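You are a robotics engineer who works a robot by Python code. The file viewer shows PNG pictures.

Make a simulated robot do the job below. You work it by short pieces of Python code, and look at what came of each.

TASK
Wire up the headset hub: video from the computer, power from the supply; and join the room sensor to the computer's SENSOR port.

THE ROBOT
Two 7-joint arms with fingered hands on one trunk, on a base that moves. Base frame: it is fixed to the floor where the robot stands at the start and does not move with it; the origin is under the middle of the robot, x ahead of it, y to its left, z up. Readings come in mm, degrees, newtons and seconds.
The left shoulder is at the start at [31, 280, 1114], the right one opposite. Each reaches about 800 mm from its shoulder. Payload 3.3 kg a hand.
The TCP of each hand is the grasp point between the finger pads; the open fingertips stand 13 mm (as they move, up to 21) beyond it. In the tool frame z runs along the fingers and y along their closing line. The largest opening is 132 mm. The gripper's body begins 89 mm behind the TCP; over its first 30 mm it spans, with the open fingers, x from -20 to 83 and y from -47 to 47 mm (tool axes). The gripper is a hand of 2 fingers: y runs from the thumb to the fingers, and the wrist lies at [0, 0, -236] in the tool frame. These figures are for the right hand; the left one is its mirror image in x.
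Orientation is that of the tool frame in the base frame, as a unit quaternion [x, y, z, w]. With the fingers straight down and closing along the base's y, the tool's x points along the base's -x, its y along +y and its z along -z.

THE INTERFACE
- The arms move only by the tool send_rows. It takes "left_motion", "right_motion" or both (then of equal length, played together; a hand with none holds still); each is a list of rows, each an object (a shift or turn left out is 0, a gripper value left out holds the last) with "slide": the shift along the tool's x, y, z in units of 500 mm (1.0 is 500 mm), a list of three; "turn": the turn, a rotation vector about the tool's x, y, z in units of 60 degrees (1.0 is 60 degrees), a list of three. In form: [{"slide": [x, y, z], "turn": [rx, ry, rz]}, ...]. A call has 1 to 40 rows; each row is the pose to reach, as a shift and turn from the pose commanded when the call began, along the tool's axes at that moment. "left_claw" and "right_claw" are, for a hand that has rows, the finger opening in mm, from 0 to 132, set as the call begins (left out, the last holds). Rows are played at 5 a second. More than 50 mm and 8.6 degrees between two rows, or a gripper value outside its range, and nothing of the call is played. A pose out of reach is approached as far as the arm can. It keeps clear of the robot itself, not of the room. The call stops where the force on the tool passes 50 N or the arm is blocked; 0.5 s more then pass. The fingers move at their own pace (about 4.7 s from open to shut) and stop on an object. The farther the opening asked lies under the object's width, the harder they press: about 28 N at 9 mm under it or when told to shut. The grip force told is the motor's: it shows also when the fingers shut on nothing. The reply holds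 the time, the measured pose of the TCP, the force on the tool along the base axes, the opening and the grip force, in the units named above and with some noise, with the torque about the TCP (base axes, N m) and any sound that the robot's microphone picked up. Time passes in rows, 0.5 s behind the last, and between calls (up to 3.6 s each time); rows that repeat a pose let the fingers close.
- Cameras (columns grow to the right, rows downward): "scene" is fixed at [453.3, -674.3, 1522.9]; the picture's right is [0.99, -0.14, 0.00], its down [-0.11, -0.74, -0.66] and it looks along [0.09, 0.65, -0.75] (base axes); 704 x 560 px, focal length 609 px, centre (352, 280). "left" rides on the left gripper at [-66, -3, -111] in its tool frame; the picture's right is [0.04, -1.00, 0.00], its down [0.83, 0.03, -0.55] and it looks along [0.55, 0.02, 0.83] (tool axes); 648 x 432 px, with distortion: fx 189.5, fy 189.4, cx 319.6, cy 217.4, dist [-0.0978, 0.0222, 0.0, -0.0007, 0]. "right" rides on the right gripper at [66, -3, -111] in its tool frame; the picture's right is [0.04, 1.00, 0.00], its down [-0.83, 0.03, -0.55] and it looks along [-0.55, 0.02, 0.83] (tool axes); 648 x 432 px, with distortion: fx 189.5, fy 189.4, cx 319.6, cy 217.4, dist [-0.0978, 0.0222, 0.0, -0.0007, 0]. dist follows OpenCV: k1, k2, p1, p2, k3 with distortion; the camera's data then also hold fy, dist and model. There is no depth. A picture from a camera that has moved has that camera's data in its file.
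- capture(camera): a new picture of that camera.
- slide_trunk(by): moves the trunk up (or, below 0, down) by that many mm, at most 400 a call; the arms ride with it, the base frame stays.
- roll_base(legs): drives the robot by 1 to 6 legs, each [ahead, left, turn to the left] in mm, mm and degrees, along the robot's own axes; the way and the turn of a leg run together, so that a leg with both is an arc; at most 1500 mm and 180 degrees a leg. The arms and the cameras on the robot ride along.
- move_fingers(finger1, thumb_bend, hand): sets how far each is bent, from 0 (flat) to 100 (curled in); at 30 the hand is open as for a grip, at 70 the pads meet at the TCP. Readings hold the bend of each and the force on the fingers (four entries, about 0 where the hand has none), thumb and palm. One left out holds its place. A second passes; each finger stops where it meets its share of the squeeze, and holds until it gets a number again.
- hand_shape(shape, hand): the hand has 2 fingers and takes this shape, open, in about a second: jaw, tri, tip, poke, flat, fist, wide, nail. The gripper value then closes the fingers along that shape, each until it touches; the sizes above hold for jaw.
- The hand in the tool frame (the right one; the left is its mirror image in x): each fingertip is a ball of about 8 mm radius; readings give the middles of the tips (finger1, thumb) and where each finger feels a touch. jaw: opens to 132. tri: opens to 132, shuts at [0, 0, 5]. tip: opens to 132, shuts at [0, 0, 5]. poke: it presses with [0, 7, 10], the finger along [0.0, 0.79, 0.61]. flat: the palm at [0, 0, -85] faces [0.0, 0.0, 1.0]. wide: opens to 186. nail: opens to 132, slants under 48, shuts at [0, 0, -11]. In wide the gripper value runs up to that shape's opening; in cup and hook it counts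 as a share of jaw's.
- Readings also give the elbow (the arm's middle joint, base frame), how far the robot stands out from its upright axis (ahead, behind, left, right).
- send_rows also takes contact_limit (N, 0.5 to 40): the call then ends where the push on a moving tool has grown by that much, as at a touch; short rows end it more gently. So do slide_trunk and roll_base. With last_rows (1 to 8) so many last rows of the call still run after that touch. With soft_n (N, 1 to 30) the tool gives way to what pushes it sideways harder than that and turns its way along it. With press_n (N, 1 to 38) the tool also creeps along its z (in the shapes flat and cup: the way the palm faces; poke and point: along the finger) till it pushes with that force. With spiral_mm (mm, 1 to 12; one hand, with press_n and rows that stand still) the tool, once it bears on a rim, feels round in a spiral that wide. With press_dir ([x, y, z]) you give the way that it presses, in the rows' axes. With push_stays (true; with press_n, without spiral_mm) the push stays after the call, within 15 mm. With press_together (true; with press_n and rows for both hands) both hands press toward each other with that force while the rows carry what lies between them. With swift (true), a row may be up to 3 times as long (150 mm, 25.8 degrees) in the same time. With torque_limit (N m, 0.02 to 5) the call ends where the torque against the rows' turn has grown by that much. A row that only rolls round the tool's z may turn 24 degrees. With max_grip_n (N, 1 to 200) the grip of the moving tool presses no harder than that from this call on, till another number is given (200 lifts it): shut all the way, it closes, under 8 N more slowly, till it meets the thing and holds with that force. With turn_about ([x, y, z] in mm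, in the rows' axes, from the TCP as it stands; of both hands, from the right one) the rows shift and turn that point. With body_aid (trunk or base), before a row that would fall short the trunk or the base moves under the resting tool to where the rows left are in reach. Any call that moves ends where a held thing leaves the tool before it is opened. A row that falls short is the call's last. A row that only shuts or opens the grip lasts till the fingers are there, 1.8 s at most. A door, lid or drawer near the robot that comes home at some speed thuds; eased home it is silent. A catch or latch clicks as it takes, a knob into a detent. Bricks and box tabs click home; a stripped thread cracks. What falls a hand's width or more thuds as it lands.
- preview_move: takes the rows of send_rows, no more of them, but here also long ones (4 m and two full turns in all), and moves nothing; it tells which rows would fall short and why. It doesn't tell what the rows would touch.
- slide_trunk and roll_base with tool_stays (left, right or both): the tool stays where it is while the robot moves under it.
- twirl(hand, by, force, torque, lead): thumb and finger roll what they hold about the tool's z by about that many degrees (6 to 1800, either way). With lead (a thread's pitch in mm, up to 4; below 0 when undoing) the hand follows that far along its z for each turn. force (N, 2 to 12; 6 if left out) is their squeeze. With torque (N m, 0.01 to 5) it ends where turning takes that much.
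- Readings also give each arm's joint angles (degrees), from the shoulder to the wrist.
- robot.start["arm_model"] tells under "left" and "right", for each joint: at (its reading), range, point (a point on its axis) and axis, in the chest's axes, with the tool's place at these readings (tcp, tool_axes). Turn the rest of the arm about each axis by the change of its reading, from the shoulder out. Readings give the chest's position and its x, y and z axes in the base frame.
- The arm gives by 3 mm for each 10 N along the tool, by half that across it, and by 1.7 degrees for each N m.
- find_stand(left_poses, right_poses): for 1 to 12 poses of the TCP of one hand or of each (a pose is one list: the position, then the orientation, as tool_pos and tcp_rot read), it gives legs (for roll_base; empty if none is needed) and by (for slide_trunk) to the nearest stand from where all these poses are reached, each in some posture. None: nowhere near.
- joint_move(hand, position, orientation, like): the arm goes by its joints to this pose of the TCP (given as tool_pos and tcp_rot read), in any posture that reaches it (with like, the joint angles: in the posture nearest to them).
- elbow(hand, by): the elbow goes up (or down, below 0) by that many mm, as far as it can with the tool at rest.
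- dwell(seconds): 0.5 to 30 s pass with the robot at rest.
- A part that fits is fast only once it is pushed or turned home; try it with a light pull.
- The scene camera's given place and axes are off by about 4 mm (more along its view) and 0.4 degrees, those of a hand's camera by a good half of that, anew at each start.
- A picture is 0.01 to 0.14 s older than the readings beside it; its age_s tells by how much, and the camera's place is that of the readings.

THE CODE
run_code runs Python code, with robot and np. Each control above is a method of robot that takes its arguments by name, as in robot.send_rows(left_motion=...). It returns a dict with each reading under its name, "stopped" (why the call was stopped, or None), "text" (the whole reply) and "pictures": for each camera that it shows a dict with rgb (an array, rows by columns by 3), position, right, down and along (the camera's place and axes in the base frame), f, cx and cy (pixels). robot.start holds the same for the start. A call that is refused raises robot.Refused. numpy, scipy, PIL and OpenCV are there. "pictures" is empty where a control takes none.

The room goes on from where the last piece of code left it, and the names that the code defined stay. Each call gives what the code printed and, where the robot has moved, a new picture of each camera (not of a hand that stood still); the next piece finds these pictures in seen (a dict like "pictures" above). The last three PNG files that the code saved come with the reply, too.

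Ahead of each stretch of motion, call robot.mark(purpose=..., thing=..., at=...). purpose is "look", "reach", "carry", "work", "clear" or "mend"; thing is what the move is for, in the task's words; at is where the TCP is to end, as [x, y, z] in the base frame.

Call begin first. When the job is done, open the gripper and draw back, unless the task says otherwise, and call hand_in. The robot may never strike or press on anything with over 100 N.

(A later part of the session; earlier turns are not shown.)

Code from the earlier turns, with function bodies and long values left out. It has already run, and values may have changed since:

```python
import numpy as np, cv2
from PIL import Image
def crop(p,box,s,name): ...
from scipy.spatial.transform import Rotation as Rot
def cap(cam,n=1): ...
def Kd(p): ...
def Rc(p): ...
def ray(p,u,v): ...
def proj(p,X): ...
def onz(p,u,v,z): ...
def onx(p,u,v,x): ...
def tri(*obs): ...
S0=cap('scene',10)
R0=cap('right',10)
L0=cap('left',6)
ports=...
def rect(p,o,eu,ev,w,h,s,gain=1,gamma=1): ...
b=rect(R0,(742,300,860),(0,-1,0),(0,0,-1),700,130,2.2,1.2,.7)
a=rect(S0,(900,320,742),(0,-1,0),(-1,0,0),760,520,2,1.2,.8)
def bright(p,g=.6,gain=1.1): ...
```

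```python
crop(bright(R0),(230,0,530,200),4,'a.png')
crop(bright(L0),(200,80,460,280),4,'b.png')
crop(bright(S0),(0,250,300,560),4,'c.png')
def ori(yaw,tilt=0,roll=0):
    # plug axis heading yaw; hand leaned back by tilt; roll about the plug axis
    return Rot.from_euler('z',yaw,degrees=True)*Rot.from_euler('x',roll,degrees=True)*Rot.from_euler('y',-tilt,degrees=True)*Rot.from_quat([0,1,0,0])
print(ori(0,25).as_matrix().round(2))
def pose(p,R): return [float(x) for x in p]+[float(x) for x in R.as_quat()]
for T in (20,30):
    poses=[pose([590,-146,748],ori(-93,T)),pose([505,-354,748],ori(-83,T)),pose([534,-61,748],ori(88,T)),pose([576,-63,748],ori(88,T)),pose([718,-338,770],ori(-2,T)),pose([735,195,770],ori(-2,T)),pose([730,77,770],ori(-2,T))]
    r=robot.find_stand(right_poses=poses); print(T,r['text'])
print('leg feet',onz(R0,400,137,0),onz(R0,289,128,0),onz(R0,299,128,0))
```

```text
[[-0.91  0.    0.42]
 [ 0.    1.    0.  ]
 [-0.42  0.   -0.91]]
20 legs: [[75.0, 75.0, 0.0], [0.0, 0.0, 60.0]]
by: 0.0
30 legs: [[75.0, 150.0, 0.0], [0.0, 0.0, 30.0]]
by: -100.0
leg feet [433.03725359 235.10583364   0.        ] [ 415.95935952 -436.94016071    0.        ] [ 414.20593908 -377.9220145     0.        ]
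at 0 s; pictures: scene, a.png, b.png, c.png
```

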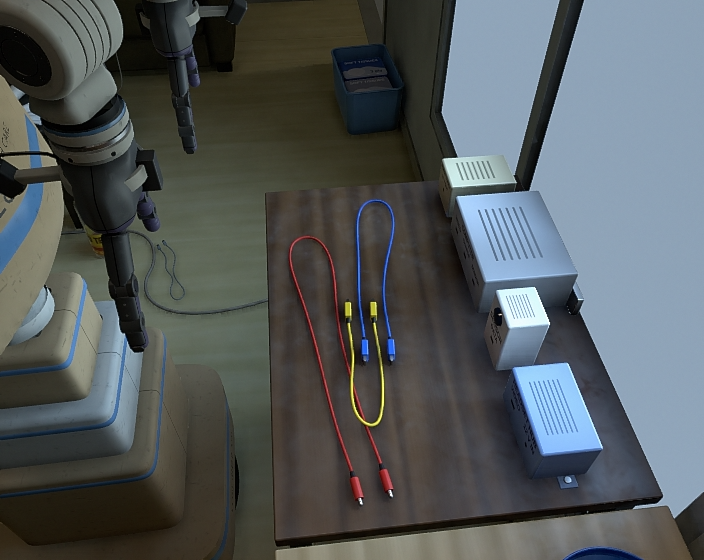

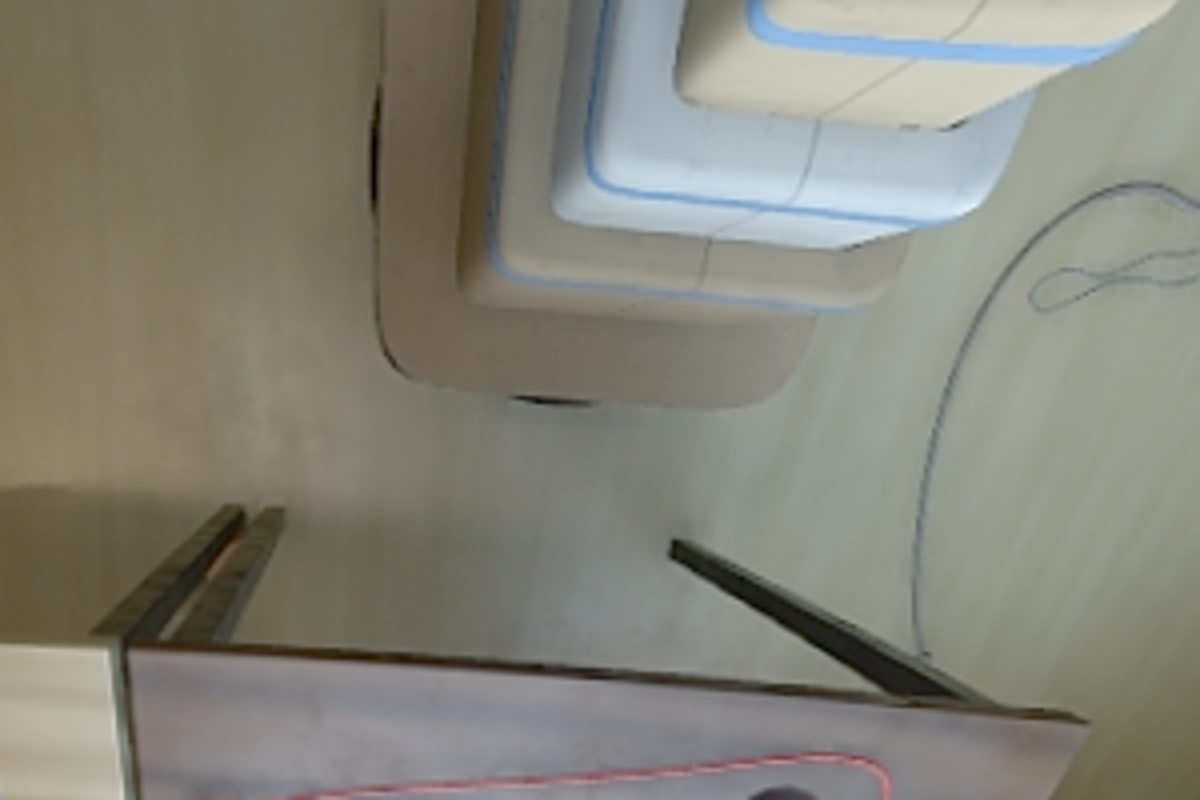

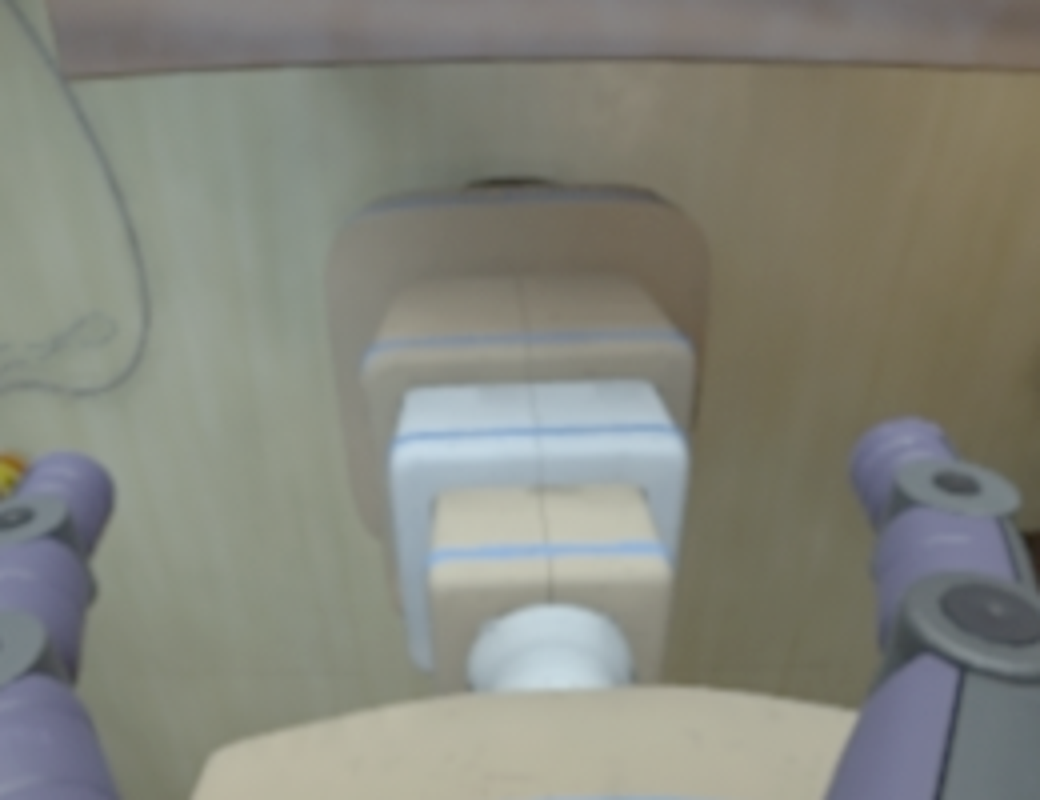

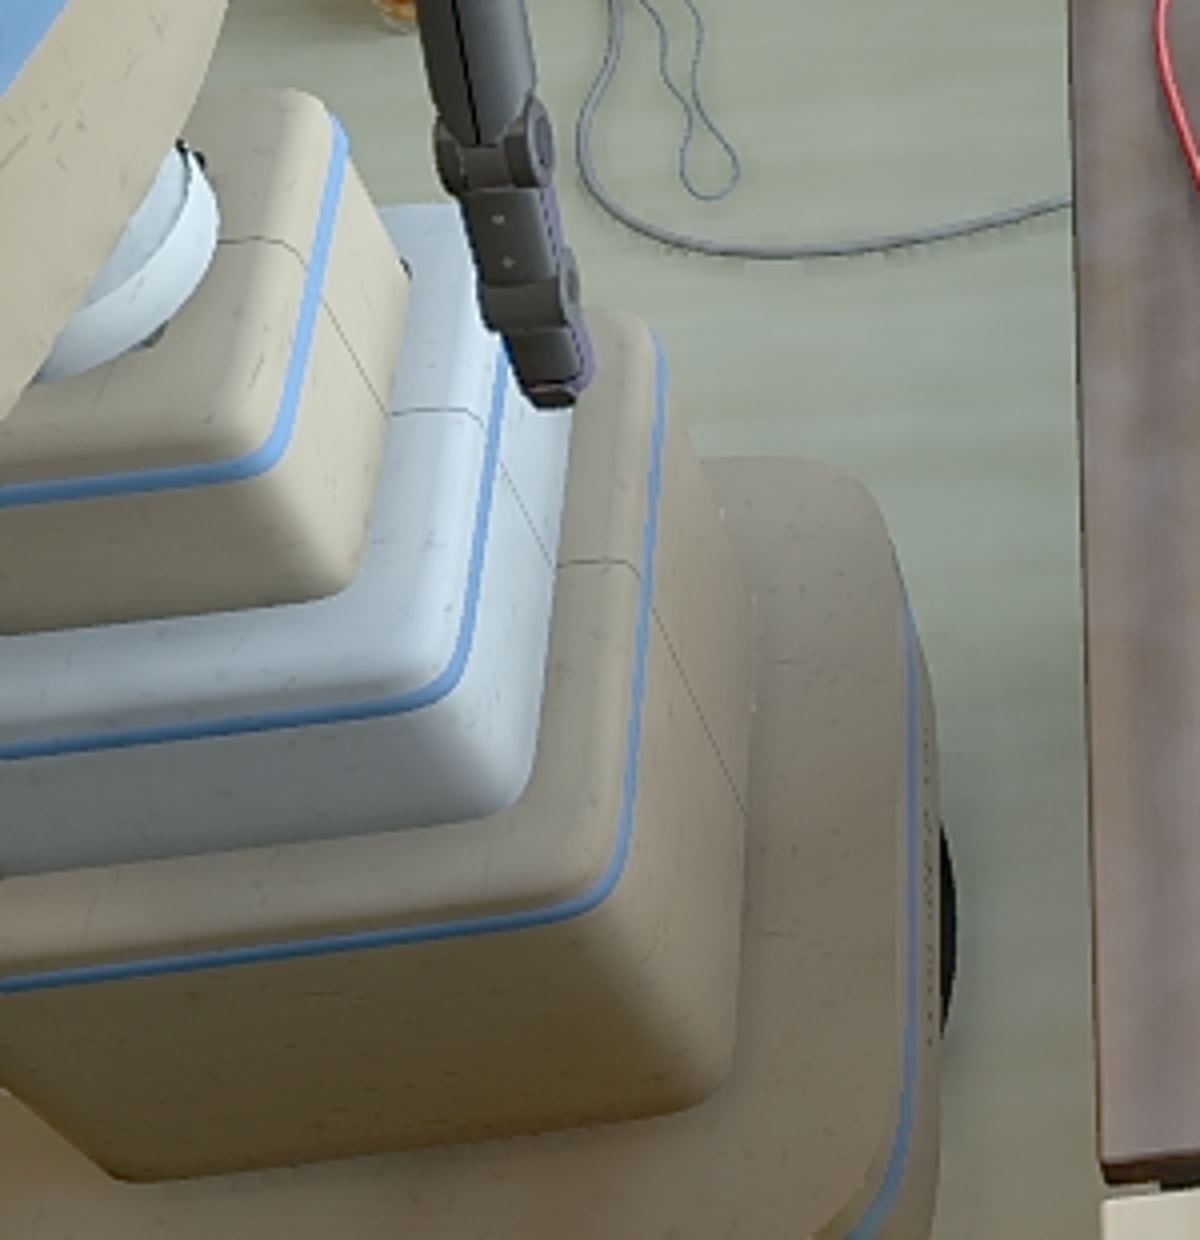

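```python
from scipy.optimize import least_squares
AM=robot.start['arm_model']
def fk(hand,q,full=False):
    m=AM[hand];R=np.eye(3);t=np.zeros(3);pts=[]
    for i in range(7):
        a=np.array(m['axis'][i]);a=a/np.linalg.norm(a);p=np.array(m['point'][i])
        pts.append(R@p+t)
        Ri=Rot.from_rotvec(a*np.radians(q[i]-m['at'][i])).as_matrix()
        t=t+R@(p-Ri@p);R=R@Ri
    o=(R@np.array(m['tcp'])+t, R@np.array(m['tool_axes']).T)
    return o+(pts,) if full else o
CP=np.array(robot.start['chest position']);CR=np.array(robot.start['chest axes']).T
p,R=fk('right',AM['right']['at']);print(CP+CR@p,(CR@R).round(2))
def ik(hand,p,R,stand,q0=None,n=6):
    bx,by,h,dz=stand;Rz=Rot.from_euler('z',h,degrees=True).as_matrix()
    cp=Rz@CP+[bx,by,dz];cr=Rz@CR
    pc=cr.T@(np.array(p)-cp);Rt=cr.T@R.as_matrix()
    rg=np.array(AM[hand]['range']);mid=rg.mean(1);hw=(rg[:,1]-rg[:,0])/2
    def f(q):
        a,b=fk(hand,q);return np.r_[a-pc,300*Rot.from_matrix(b@Rt.T).as_rotvec(),1.0*((q-mid)/hw)**4]
    if q0 is None:q0=AM[hand]['at']
    s=least_squares(f,np.clip(q0,rg[:,0]+1,rg[:,1]-1),bounds=(rg[:,0],rg[:,1]),max_nfev=60)
    return s.x,np.linalg.norm(s.fun[:6]),np.min(hw-abs(s.x-mid))
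T=25
PS={'b2':([590,-146,748],ori(-93,T)),'r1':([505,-354,748],ori(-83,T)),'y1':([534,-61,748],ori(88,T)),'h12':([718,-338,770],ori(-2,T)),'sens':([722,-165,770],ori(-2,T)),'cV':([730,77,770],ori(-2,T)),'sup':([735,195,770],ori(-2,T))}
for st in [(100,0,0,0),(100,200,0,0),(100,200,0,-100),(60,150,25,-100),(60,150,25,0)]:
    print(st)
    for k,(p,R) in PS.items():
        q,e,m=ik('right',p,R,st);print('  ',k,q.round(0),round(e,1),round(m))
print('left')
for st in [(100,0,0,0),(100,-80,0,0)]:
    for k,(p,R) in PS.items():
        q,e,m=ik('left',p,R*Rot.from_euler('z',180,degrees=True),st,[100,30,-60,70,-40,50,60]);print('  ',k,q.round(0),round(e,1),round(m))
```

```text
[ 311.29878 -260.66339 1091.02906] [[-1.  0.  0.]
 [ 0.  1. -0.]
 [-0. -0. -1.]]
(100, 0, 0, 0)
   b2 [  95.  -23. -147.   39.  -72.   34.  155.] 30.2 0
   r1 [ 104.   20. -132.   96.  -74.   -4.  156.] 0.0 10
   y1 [  86.   19. -100.   81.  -55.    6.  -25.] 0.0 29
   h12 [  92.   27. -109.   52.  -52.   -2.   31.] 0.0 32
   sens [  90.    0. -107.   36.  -58.   -5.   41.] 0.0 23
   cV [ 67. -23. -40.  27. -21. -62. -24.] 64.8 0
   sup [ 65. -23. -53.  35. -27. -57.  -7.] 141.5 0
(100, 200, 0, 0)
   b2 [  95.    6. -132.   48.  -77.   12.  137.] 0.0 7
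   r1 [  99.   52. -122.   82.  -73.  -16.  114.] 0.0 11
   y1 [  88.   46. -102.   84.  -57.   17.  -48.] 0.0 27
   h12 [  85.   28. -147.   11.  -21.   45.   36.] 5.0 0
   sens [  91.   28. -108.   47.  -52.    1.   26.] 0.0 32
   cV [  91.  -15. -139.   23.  -47.   21.   60.] 0.1 8
   sup [  93.  -23. -145.   29.  -40.   20.   77.] 43.9 0
(100, 200, 0, -100)
   b2 [ 112.    6. -141.   62.  -77.   25.  141.] 0.0 6
   r1 [ 123.   51. -137.   90.  -78.   -4.  117.] 0.0 6
   y1 [ 107.   48. -110.   92.  -61.   26.  -39.] 0.0 23
   h12 [  99.   28. -147.   15.  -38.   49.   25.] 0.7 0
   sens [ 104.   29. -108.   52.  -63.    4.   27.] 0.0 21
   cV [ 103.  -12. -126.   29.  -60.   19.   52.] 0.0 11
   sup [ 107.  -23. -145.   35.  -43.   30.   80.] 37.1 0
(60, 150, 25, -100)
   b2 [ 124.   38. -144.   94.  -80.   15.  161.] 0.0 3
   r1 [ 130.   78. -147.   92.  -84.  -14.  122.] 76.4 0
   y1 [104.  85. -98. 115. -70.  15. -29.] 0.0 14
   h12 [ 110.   81. -102.   59.  -71.   -2.    4.] 0.0 13
   sens [ 115.   69. -113.   86.  -70.   -9.   42.] 0.0 14
   cV [ 111.   27. -119.   72.  -68.   -2.   72.] 0.0 16
   sup [ 103.   -3. -125.   29.  -68.   14.   64.] 0.0 16
(60, 150, 25, 0)
   b2 [ 103.   40. -134.   85.  -77.    3.  160.] 0.0 7
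   r1 [-14.  94.  -9. 105. -77. -24. 126.] 0.0 7
   y1 [ 67.  81. -82. 108. -55.   6. -38.] 0.0 29
   h12 [ 73.  80. -83.  59. -52.   1.   7.] 0.0 32
   sens [  91.   69. -104.   82.  -55.  -15.   39.] 0.0 29
   cV [  92.   28. -106.   65.  -64.  -16.   63.] 0.0 20
   sup [  90.   -6. -135.   22.  -56.   16.   70.] 0.1 12
left
   b2 [  91.  -23. -135.   37.  -23.   36.   -2.] 38.2 0
   r1 [ 68. -23. -84.  52. -44. -19. -27.] 142.0 0
   y1 [  91.  -23. -106.   52.  -84.   -1.  162.] 118.1 0
   h12 [ 64. -23. -66.  43. -29. -48.   7.] 229.8 0
   sens [ 65. -23. -50.  34. -28. -58. -12.] 111.5 0
   cV [  89.  -21. -147.   18.  -43.   28.   64.] 6.6 0
   sup [ 86.   3. -94.  29. -59. -10.  22.] 0.0 25
   b2 [  89.  -20. -135.   30.  -31.   44.  -13.] 0.0 3
   r1 [ 73. -23. -87.  49. -51. -13. -22.] 82.1 0
   y1 [  93.  -23. -116.   51.  -84.    7.  161.] 69.3 0
   h12 [ 64. -23. -59.  40. -30. -53.  -1.] 172.6 0
   sens [ 67. -23. -41.  28. -23. -62. -25.] 61.3 0
   cV [  87.   -3. -100.   26.  -58.   -5.   28.] 0.0 20
   sup [ 86.  16. -93.  38. -58.  -8.  18.] 0.0 26
at 0 s; pictures: none, as the robot has not moved
```

```python
for uv in [(459,140),(463,105),(478,70),(500,48),(490,75)]: print(onz(R0,*uv,0).round(0))
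print('base front',tri((S0,236,485),(R0,368,100),(L0,327,126)))
PS['r2']=([546,-349,748],ori(-83,T));PS['b1']=([549,-142,752],ori(-93,T));PS['y2']=([576,-63,752],ori(88,T))
PS['suppre']=([690,195,790],ori(-2,T))
for st in [(110,130,20,0),(110,100,20,0),(110,100,25,0),(110,150,15,0),(110,110,22,40)]:
    print(st)
    for k,(p,R) in PS.items():
        q,e,m=ik('right',p,R,st,[95,40,-110,70,-60,0,60]);print('  ',k,q.round(0),round(e,1),round(m))
print(robot.capture(camera='right')['text'])
```

```text
[420. 624.   0.]
[226. 569.   0.]
[ 56. 583.   0.]
[-37. 652.   0.]
[ 72. 661.   0.]
base front (array([249.9,   2.8,  -0.8]), [2.3, 4.0, 4.7])
(110, 130, 20, 0)
   b2 [ 104.   32. -134.   93.  -77.    4.  171.] 0.0 1
   r1 [ 115.   83. -138.  116.  -84.  -26.  139.] 0.0 0
   y1 [ 71.  75. -86. 117. -55.  -0. -31.] 0.0 27
   h12 [ 70.  81. -78.  77. -54.  -8.  15.] 0.0 30
   sens [ 88.  64. -98.  92. -61. -22.  47.] 0.0 23
   cV [  95.   19. -111.   70.  -65.  -16.   74.] 0.0 19
   sup [  91.  -15. -132.   24.  -59.   12.   72.] 0.1 8
   r2 [ 106.   77. -129.  106.  -82.  -23.  134.] 0.0 2
   b1 [ 100.   37. -124.   99.  -84.    0.  172.] 19.7 0
   y2 [ 79.  71. -93. 106. -55.   6. -34.] 0.0 29
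   suppre [  97.   -4. -114.   53.  -69.   -8.   81.] 0.0 15
(110, 100, 20, 0)
   b2 [ 101.   28. -128.   90.  -81.    4.  172.] 0.0 0
   r1 [ 111.   76. -136.  119.  -84.  -24.  149.] 0.0 0
   y1 [ 75.  70. -90. 117. -54.  -3. -26.] 0.0 27
   h12 [ 72.  80. -81.  81. -55. -11.  20.] 0.0 29
   sens [  90.   59. -101.   93.  -61.  -22.   52.] 0.0 23
   cV [  94.   13. -110.   63.  -65.  -14.   73.] 0.0 19
   sup [  89.  -21. -147.   19.  -53.   24.   82.] 9.8 0
   r2 [ 109.   70. -134.  109.  -81.  -20.  143.] 0.0 3
   b1 [  99.   31. -123.   94.  -84.    4.  172.] 25.9 0
   y2 [ 84.  66. -99. 107. -53.   4. -29.] 0.0 31
   suppre [  91.  -13. -104.   32.  -72.  -13.   68.] 0.0 10
(110, 100, 25, 0)
   b2 [  99.   38. -124.   94.  -84.    1.  172.] 9.6 0
   r1 [-37. 114.  -8. 125. -60. -22. 152.] 0.0 19
   y1 [ 64.  79. -80. 122. -53.  -5. -26.] 0.0 22
   h12 [ 41.  89. -54.  87. -51. -10.  23.] 0.0 33
   sens [ 89.  69. -99.  99. -62. -24.  54.] 0.0 22
   cV [  96.   21. -113.   74.  -66.  -16.   81.] 0.0 18
   sup [  90.  -11. -121.   23.  -64.    3.   69.] 0.0 12
   r2 [ 114.   81. -138.  114.  -84.  -24.  143.] 0.0 0
   b1 [ 100.   40. -124.   99.  -84.    2.  172.] 37.6 0
   y2 [ 73.  76. -86. 112. -55.   1. -29.] 0.0 29
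   suppre [  98.   -3. -116.   55.  -69.   -6.   87.] 0.0 15
(110, 150, 15, 0)
   b2 [ 103.   27. -133.   86.  -76.    5.  164.] 0.0 8
   r1 [ 106.   77. -128.  109.  -81.  -25.  133.] 0.0 3
   y1 [ 80.  69. -95. 111. -55.   4. -34.] 0.0 29
   h12 [ 78.  72. -85.  66. -55.  -5.  10.] 0.0 29
   sens [ 88.  57. -97.  85. -59. -19.  41.] 0.0 25
   cV [  93.   15. -108.   63.  -64.  -15.   66.] 0.0 20
   sup [  89.  -21. -147.   19.  -52.   25.   78.] 2.6 0
   r2 [ 104.   70. -128.   99.  -78.  -20.  129.] 0.0 6
   b1 [ 100.   32. -124.   98.  -84.   -1.  172.] 2.9 0
   y2 [  86.   64. -100.   99.  -54.   10.  -38.] 0.1 30
   suppre [  94.   -8. -109.   45.  -69.  -10.   72.] 0.0 15
(110, 110, 22, 40)
   b2 [  96.   31. -129.   89.  -77.   -0.  172.] 0.0 0
   r1 [  86.   81. -116.  114.  -79.  -31.  142.] 0.0 5
   y1 [ 60.  73. -83. 114. -49.  -5. -33.] 0.0 30
   h12 [ 54.  81. -70.  79. -47. -10.  18.] 0.0 37
   sens [ 77.  64. -93.  91. -56. -26.  46.] 0.0 28
   cV [  87.   18. -105.   65.  -64.  -22.   70.] 0.0 20
   sup [  84.  -19. -147.   17.  -51.   21.   82.] 4.2 0
   r2 [  90.   76. -120.  105.  -77.  -26.  138.] 0.0 7
   b1 [  90.   36. -119.   93.  -84.   -5.  172.] 21.6 0
   y2 [ 70.  69. -90. 104. -50.   1. -36.] 0.0 34
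   suppre [  86.   -5. -100.   41.  -70.  -21.   70.] 0.0 14
taken
at 0 s; pictures: none, as the robot has not moved
```

```python
def PSet(T): return {'b2':([605,-140,748],ori(-93,T)),'b1':([549,-140,752],ori(-93,T)),'r1':([505,-350,748],ori(-83,T)),'y1':([534,-61,748],ori(88,T)),'h12':([718,-338,770],ori(-2,T)),'cV':([730,77,770],ori(-2,T)),'sup':([735,195,770],ori(-2,T))}
for T in (20,28):
  for st in [(130,200,8,0),(125,190,12,0),(135,230,5,0)]:
    print(T,st)
    for k,(p,R) in PSet(T).items():
        q,e,m=ik('right',p,R,st,[95,40,-110,70,-60,0,60]);print('  ',k,q.round(0),round(e,1),round(m))
```

```text
20 (130, 200, 8, 0)
   b2 [ 102.   28. -129.   80.  -74.    4.  151.] 0.0 10
   b1 [ 106.   33. -131.  100.  -74.   -0.  165.] 0.0 7
   r1 [ 101.   76. -119.   99.  -77.  -20.  114.] 0.0 7
   y1 [  87.   63. -101.  106.  -59.    5.  -38.] 0.0 25
   h12 [  88.   52. -101.   33.  -58.   13.   -3.] 0.0 26
   cV [  93.   11. -109.   56.  -64.   -6.   58.] 0.0 20
   sup [  91.  -22. -147.   20.  -51.   31.   74.] 4.1 0
20 (125, 190, 12, 0)
   b2 [ 103.   33. -130.   85.  -75.    3.  155.] 0.0 9
   b1 [ 106.   38. -131.  104.  -75.   -1.  168.] 0.0 4
   r1 [  98.   83. -114.  103.  -79.  -22.  116.] 0.0 5
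   y1 [ 84.  68. -98. 110. -59.   3. -36.] 0.0 25
   h12 [ 87.  62. -96.  46. -59.   6.   1.] 0.0 25
   cV [  95.   16. -110.   63.  -64.   -8.   63.] 0.0 20
   sup [  93.  -18. -142.   25.  -54.   26.   74.] 0.1 5
20 (135, 230, 5, 0)
   b2 [ 101.   28. -129.   76.  -74.    4.  146.] 0.0 10
   b1 [ 105.   34. -130.   97.  -74.   -1.  158.] 0.0 10
   r1 [  99.   74. -117.   92.  -74.  -18.  106.] 0.0 10
   y1 [  88.   62. -103.  102.  -60.    8.  -43.] 0.0 24
   h12 [  90.   41. -133.   21.  -41.   39.   13.] 0.0 14
   cV [  93.   11. -108.   56.  -63.   -6.   54.] 0.0 21
   sup [  93.  -21. -147.   25.  -49.   30.   74.] 0.1 0
28 (130, 200, 8, 0)
   b2 [ 100.   19. -134.   75.  -77.    6.  155.] 0.0 7
   b1 [ 105.   24. -135.   97.  -76.    2.  170.] 0.0 2
   r1 [ 103.   70. -127.  103.  -78.  -26.  126.] 0.0 6
   y1 [  84.   68. -101.  104.  -52.   12.  -44.] 0.0 32
   h12 [ 77.  64. -83.  55. -52.  -1.  -0.] 0.0 32
   cV [  91.   16. -105.   69.  -62.  -22.   62.] 0.0 22
   sup [ 81.  -9. -77.  30. -63. -38.  36.] 0.0 14
28 (125, 190, 12, 0)
   b2 [ 102.   24. -135.   81.  -77.    5.  159.] 0.0 7
   b1 [ 102.   30. -129.   99.  -83.   -2.  172.] 0.0 0
   r1 [ 104.   76. -127.  106.  -81.  -28.  128.] 0.0 3
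   y1 [ 76.  73. -91. 108. -54.   9. -43.] 0.0 30
   h12 [ 73.  72. -80.  63. -51.  -3.   3.] 0.0 33
   cV [  92.   20. -107.   74.  -63.  -22.   67.] 0.0 21
   sup [ 82.  -4. -83.  37. -67. -35.  46.] 0.0 17
28 (135, 230, 5, 0)
   b2 [ 100.   19. -134.   72.  -77.    4.  150.] 0.0 7
   b1 [ 104.   25. -135.   94.  -76.    0.  164.] 0.0 8
   r1 [ 100.   70. -122.   96.  -76.  -26.  116.] 0.0 8
   y1 [  84.   66. -100.   99.  -55.   15.  -50.] 0.0 29
   h12 [ 82.  56. -90.  40. -51.   7.  -7.] 0.0 33
   cV [  90.   17. -103.   69.  -62.  -22.   58.] 0.0 22
   sup [ 82.  -7. -82.  36. -64. -34.  40.] 0.0 16
at 0 s; pictures: none, as the robot has not moved
```

```python
robot.mark(purpose='reach',thing='video cable',at=[465,-8,1089])
r=robot.roll_base(legs=[[136,213,6]])
print(r['text'])
LAST=r
```

```text
t: 2.2
left_tool_pos: [464.9, 293.1, 1071.9]
left_tcp_rot: [-0.05, 0.999, 0.0, -0.002]
left_contact_force: [-0.1, -0.4, 0.4]
left_torque: [-0.02, 0.0, 0.01]
left_opening: 131.9
left_grip_force: 0.2
left_shape: jaw
left_bend: [30.0, 30.0]
left_finger forces: [0.0, 0.1, 0.0, 0.0, 0.0, 0.0]
left_fingertips: [[-0.1, 73.8, 6.1], [0.3, -75.7, 5.3]]
left_joint angles: [146.2, -7.8, -106.6, 75.1, -83.6, 56.8, -102.0]
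left_elbow: [312.9, 452.5, 1338.0]
right_tool_pos: [466.2, -9.0, 1088.0]
right_tcp_rot: [-0.049, 0.999, 0.001, -0.002]
right_contact_force: [0.3, -0.1, 0.4]
right_torque: [0.0, 0.01, 0.01]
right_opening: 131.7
right_grip_force: 0.1
right_shape: jaw
right_bend: [30.0, 30.0]
right_finger forces: [0.0, 0.0, 0.0, 0.1, 0.0, 0.0]
right_fingertips: [[0.3, 74.1, 4.7], [0.5, -74.1, 5.1]]
right_joint angles: [161.0, 29.0, -120.7, 107.6, -83.7, 56.2, 65.1]
right_elbow: [306.9, -165.9, 1355.7]
trunk travel left (down, up): [-396.0, 365.0]
robot x, y, heading: [122.8, 222.3, 5.8]
stands out: [436.0, 312.0, 338.0, 471.0]
chest position: [142.4, 220.7, 1113.2]
chest axes: [[0.9935, 0.0987, -0.0573], [-0.0988, 0.9951, 0.0008], [0.0571, 0.0048, 0.9984]]
at 2 s; pictures: scene, right, left
```

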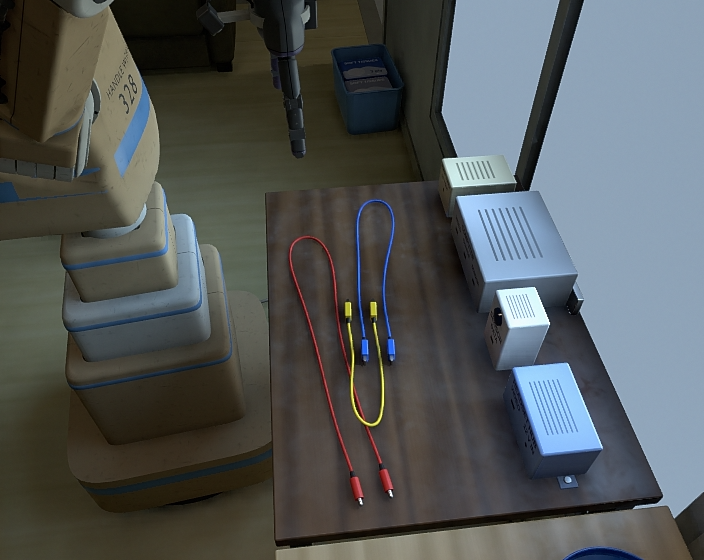

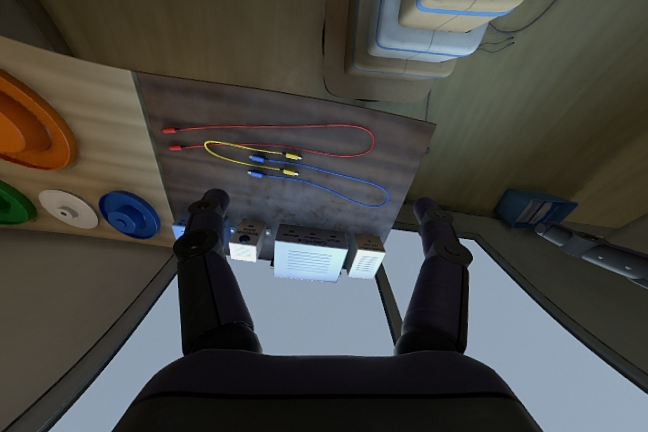

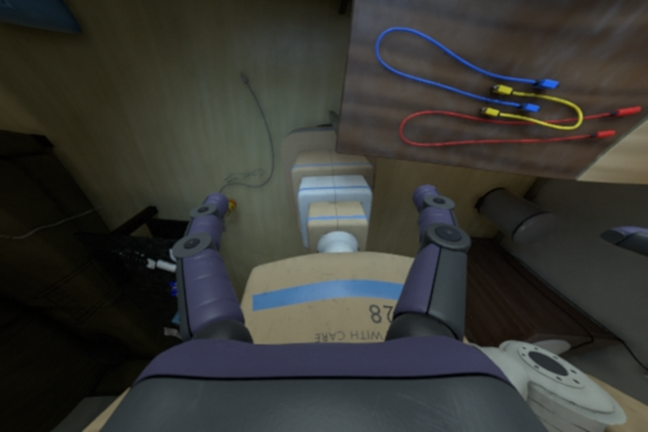

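```python
R1=cap('right',10);L1=cap('left',6)
print(robot.capture(camera='right').keys())
print([robot.capture(camera='right')['pictures']['right']['position'] for i in range(4)])
crop(bright(R1,.7)[::-1,::-1].copy(),(648-400,432-290,648-220,432-200),8,'a.png')
crop(bright(R1,.7)[::-1,::-1].copy(),(648-320,432-190,648-235,432-140),14,'b.png')
from scipy.spatial.transform import Slerp
from scipy.interpolate import CubicSpline, PchipInterpolator
CMD={'right':(np.array(r['right_tool_pos']),Rot.from_quat(r['right_tcp_rot'])),'left':(np.array(r['left_tool_pos']),Rot.from_quat(r['left_tcp_rot']))}
def path(wps,hand='right',v=30,w=6.5,ease=True):
    p0,R0_=CMD[hand]
    ps=[p0]+[np.array(a,float) for a,b in wps];Rs=[R0_]
    for a,b in wps: Rs.append(b if b is not None else Rs[-1])
    t=[0]
    for i in range(1,len(ps)):
        t.append(t[-1]+max(np.linalg.norm(ps[i]-ps[i-1])/v,np.degrees((Rs[i]*Rs[i-1].inv()).magnitude())/w,0.05))
    P=PchipInterpolator(t,np.array(ps));S=Slerp(t,Rot.concatenate(Rs))
    n=int(np.ceil(t[-1]))+(1 if ease else 0)
    while True:
        s=np.arange(1,n+1)/n
        if ease: s=0.5*s+0.5*(3*s*s-2*s**3)
        tt=np.clip(s*t[-1],0,t[-1]);out=[(P(x),S(x)) for x in tt]
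        al=[(p0,R0_)]+out
        if all(np.linalg.norm(al[i+1][0]-al[i][0])<48 and np.degrees((al[i+1][1]*al[i][1].inv()).magnitude())<8.2 for i in range(n)): return out
        n+=1
def rows(poses,hand='right'):
    p0,R0_=CMD[hand]
    return [{'slide':[float(x) for x in R0_.inv().apply(p-p0)/500],'turn':[float(x) for x in np.degrees((R0_.inv()*R).as_rotvec())/60]} for p,R in poses]
def brief(r,hand='right'):
    print('t',r['t'],'stopped',r['stopped'])
    print({k[len(hand)+1:]:r[k] for k in r if k.startswith(hand+'_') and k[len(hand)+1:] not in('elbow',)})
    for l in r['text'].split('\n'):
        if not l.startswith(('left_','right_','t:','trunk','robot x','stands','chest')): print('>>',l)
def go(wps,hand='right',claw=None,v=30,w=6.5,hold=0,ease=True,**kw):
    global LAST
    poses=path(wps,hand,v,w,ease) if wps else []
    poses=poses+[poses[-1] if poses else CMD[hand]]*hold
    a={hand+'_motion':rows(poses,hand)}
    if claw is not None:a[hand+'_claw']=claw
    r=robot.send_rows(**a,**kw);LAST=r
    m=(np.array(r[hand+'_tool_pos']),Rot.from_quat(r[hand+'_tcp_rot']))
    if r['stopped'] or 'press_n' in kw or 'soft_n' in kw: CMD[hand]=m
    else: CMD[hand]=poses[-1]
    brief(r,hand);print('err',(m[0]-poses[-1][0]).round(1),np.degrees((m[1]*poses[-1][1].inv()).as_rotvec()).round(2))
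    return r
def prev(wps,hand='right',**k):
    print(robot.preview_move(**{hand+'_motion':rows(path(wps,hand,**k),hand)})['text'])
prev([([585,-110,840],ori(-60,25)),([590,-142,790],ori(-93,25))])
```

```text
dict_keys(['stopped', 'text', 'taken', 'pictures'])
[array([ 398.8,  -18.9, 1201. ]), array([ 398.8,  -18.9, 1201. ]), array([ 398.8,  -18.9, 1201. ]), array([ 398.8,  -18.9, 1201. ])]
every row is in reach
right fingertips at the last pose, as now bent (base frame): [[663.0, -148.0, 788.0], [515.0, -140.0, 788.0]]
at 2 s; pictures: scene, a.png, b.png
```

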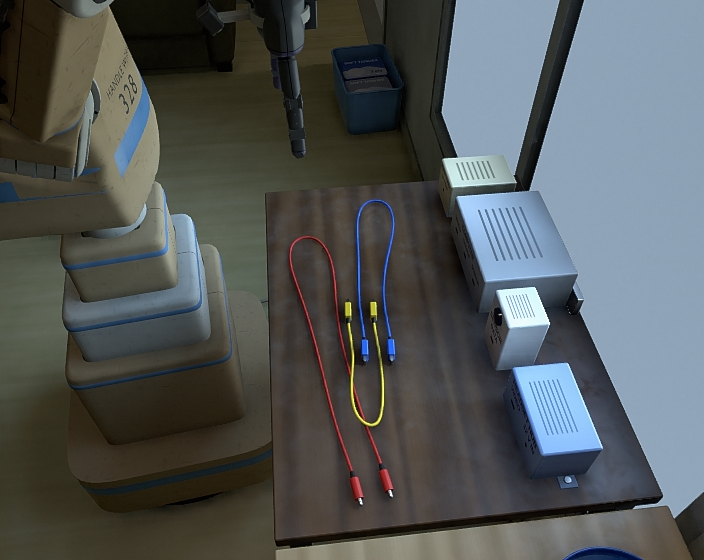

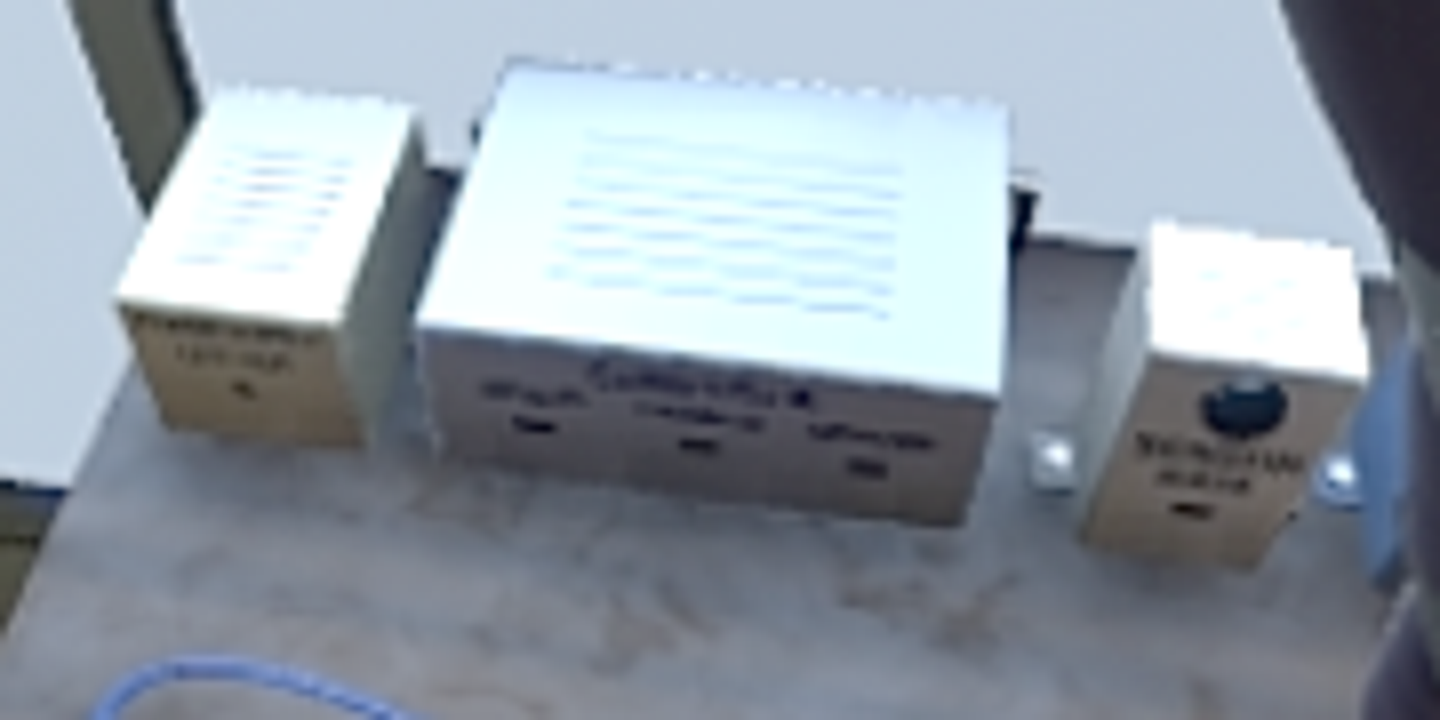

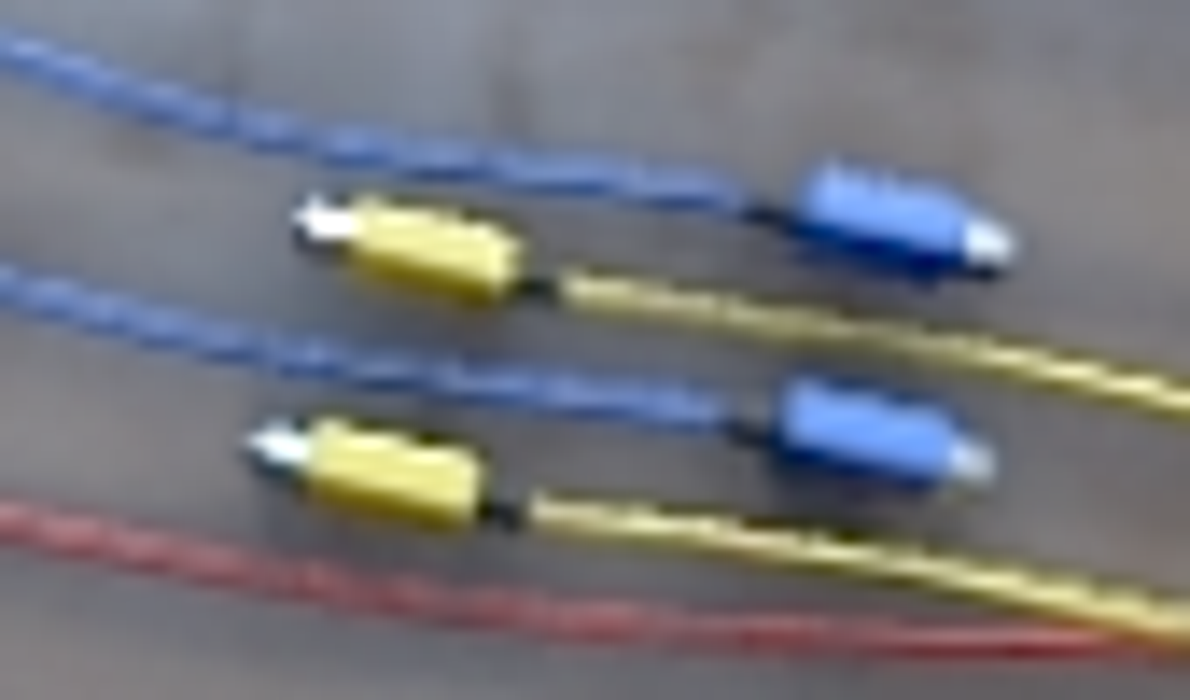

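```python
CMD['right']=(np.array([466.3,-9,1088.5]),ori(5.7))
robot.mark(purpose='reach',thing='video cable plug',at=[602,-143,775])
r=go([([590,-100,835],ori(-50,25))],claw=40,v=24,w=5)
R2=cap('right',10);R2['cmd']=CMD['right']
def up(p,g=.7): return bright(p,g)[::-1,::-1].copy()
crop(up(R2),(0,80,648,432),2.4,'a.png')
```

```text
t 6.2 stopped None
{'tool_pos': [588.0, -99.7, 834.7], 'tcp_rot': [0.414, 0.885, -0.091, 0.194], 'contact_force': [0.4, 1.1, -0.2], 'torque': [-0.01, 0.03, 0.03], 'opening': 39.4, 'grip_force': 0.0, 'shape': 'jaw', 'bend': [58.0, 58.0], 'finger forces': [0.0, 0.0, 0.0, 0.1, 0.1, 0.0], 'fingertips': [[-0.4, 28.4, 5.6], [-0.2, -29.2, 5.2]], 'joint angles': [122.0, 28.4, -134.3, 112.3, -70.9, -5.4, 132.9]}
>> right joints allow a turn about the tool's z of: [40.0, -300.0]
err [-2.   0.3 -0.3] [ 0.18  0.19 -0.15]
at 6 s; pictures: scene, right, a.png
```

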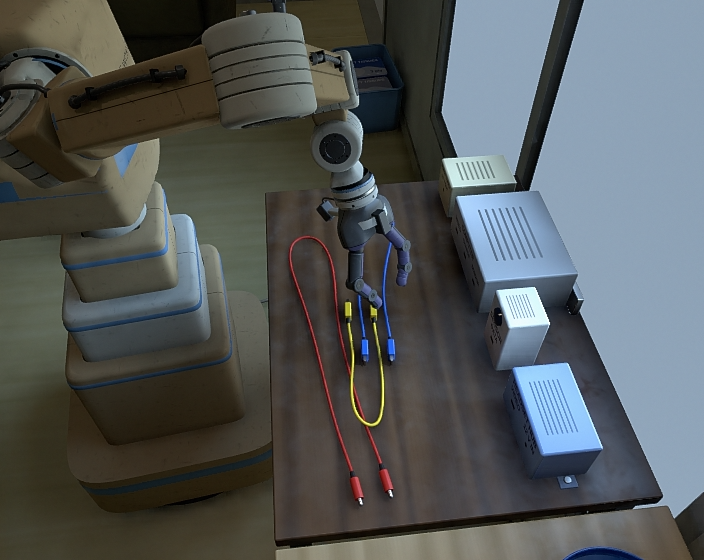

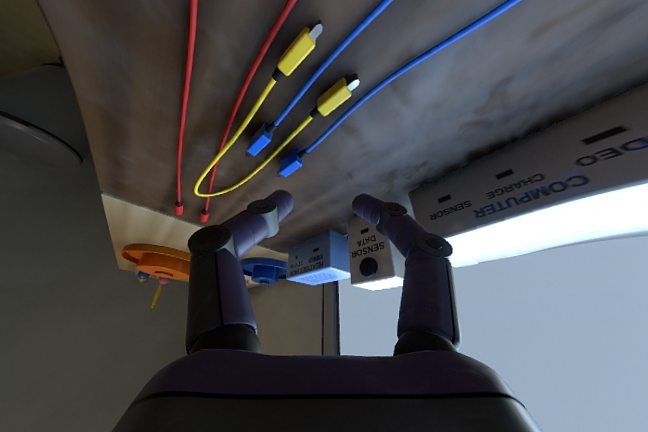

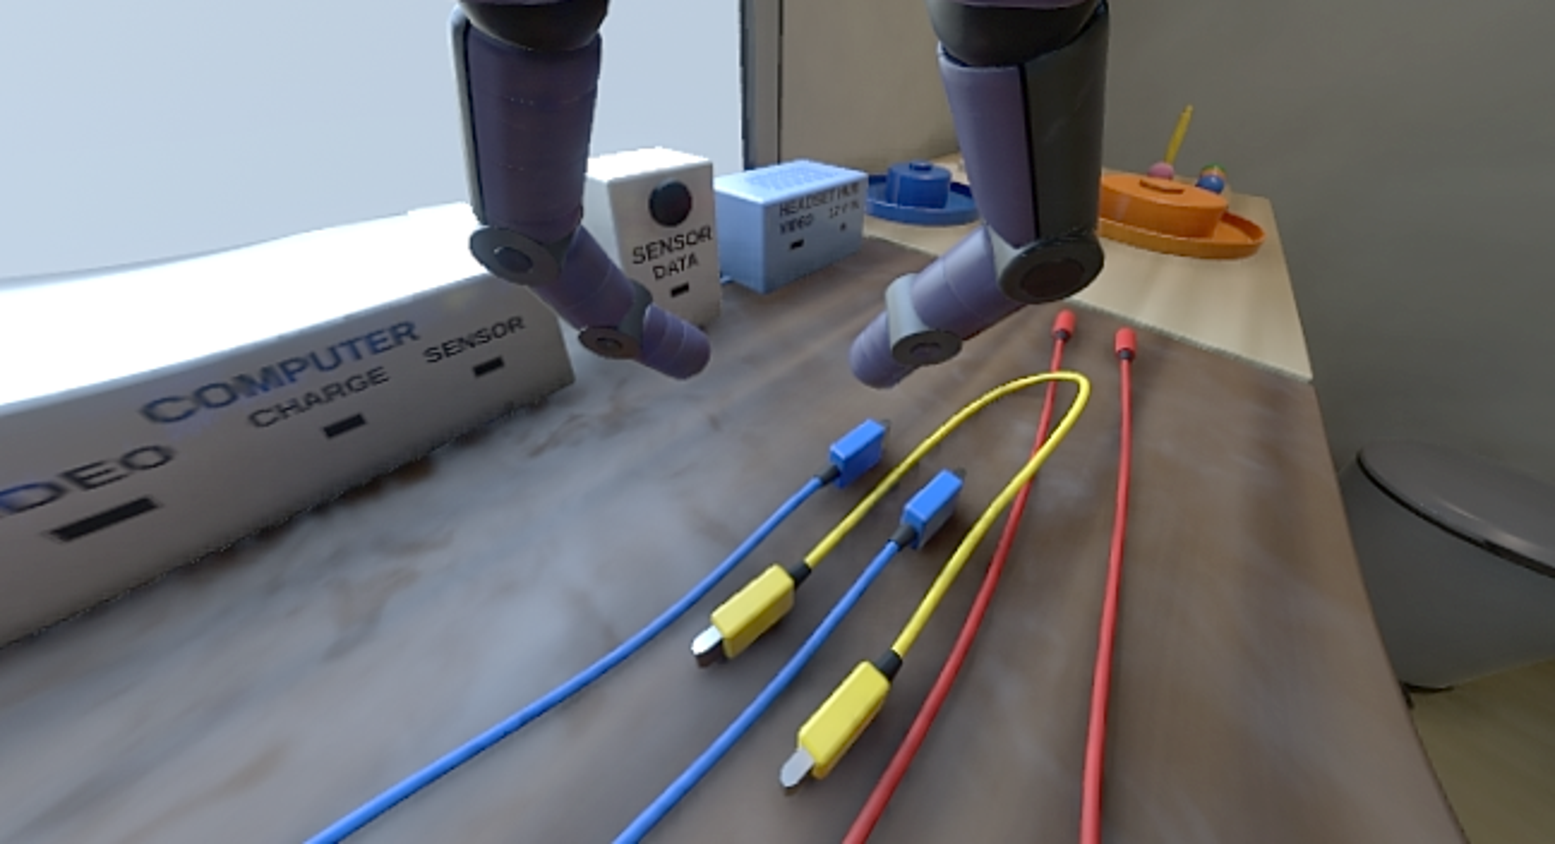

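```python
from PIL import ImageDraw
def zoom(p,box,s,name,g=.7,pts=None,lines=None,flip=False):
    im=Image.fromarray(bright(p,g)).crop(box);im=im.resize((int(im.width*s),int(im.height*s)),Image.BICUBIC)
    d=ImageDraw.Draw(im)
    f=lambda uv:((uv[0]+.5-box[0])*s,(uv[1]+.5-box[1])*s)
    for l in (lines or []):
        uv=proj(p,np.linspace(l[0],l[1],6));d.line([f(x) for x in uv],fill=(255,0,255),width=1)
    for X in (pts if pts is not None else []):
        x,y=f(proj(p,X)[0]);d.line([x-6,y,x+6,y],fill=(0,255,0));d.line([x,y-6,x,y+6],fill=(0,255,0))
    if flip: im=im.rotate(180)
    if name: im.save(name)
    return im
def px(box,s,x,y): return box[0]+x/s-.5,box[1]+y/s-.5
zoom(R2,(260,10,370,130),10,'a.png')
zoom(R2,(235,115,320,185),14,'b.png')
zoom(R2,(425,110,648,220),7,'c.png',g=.5)
```

```text
at 6 s; pictures: a.png, b.png, c.png
```

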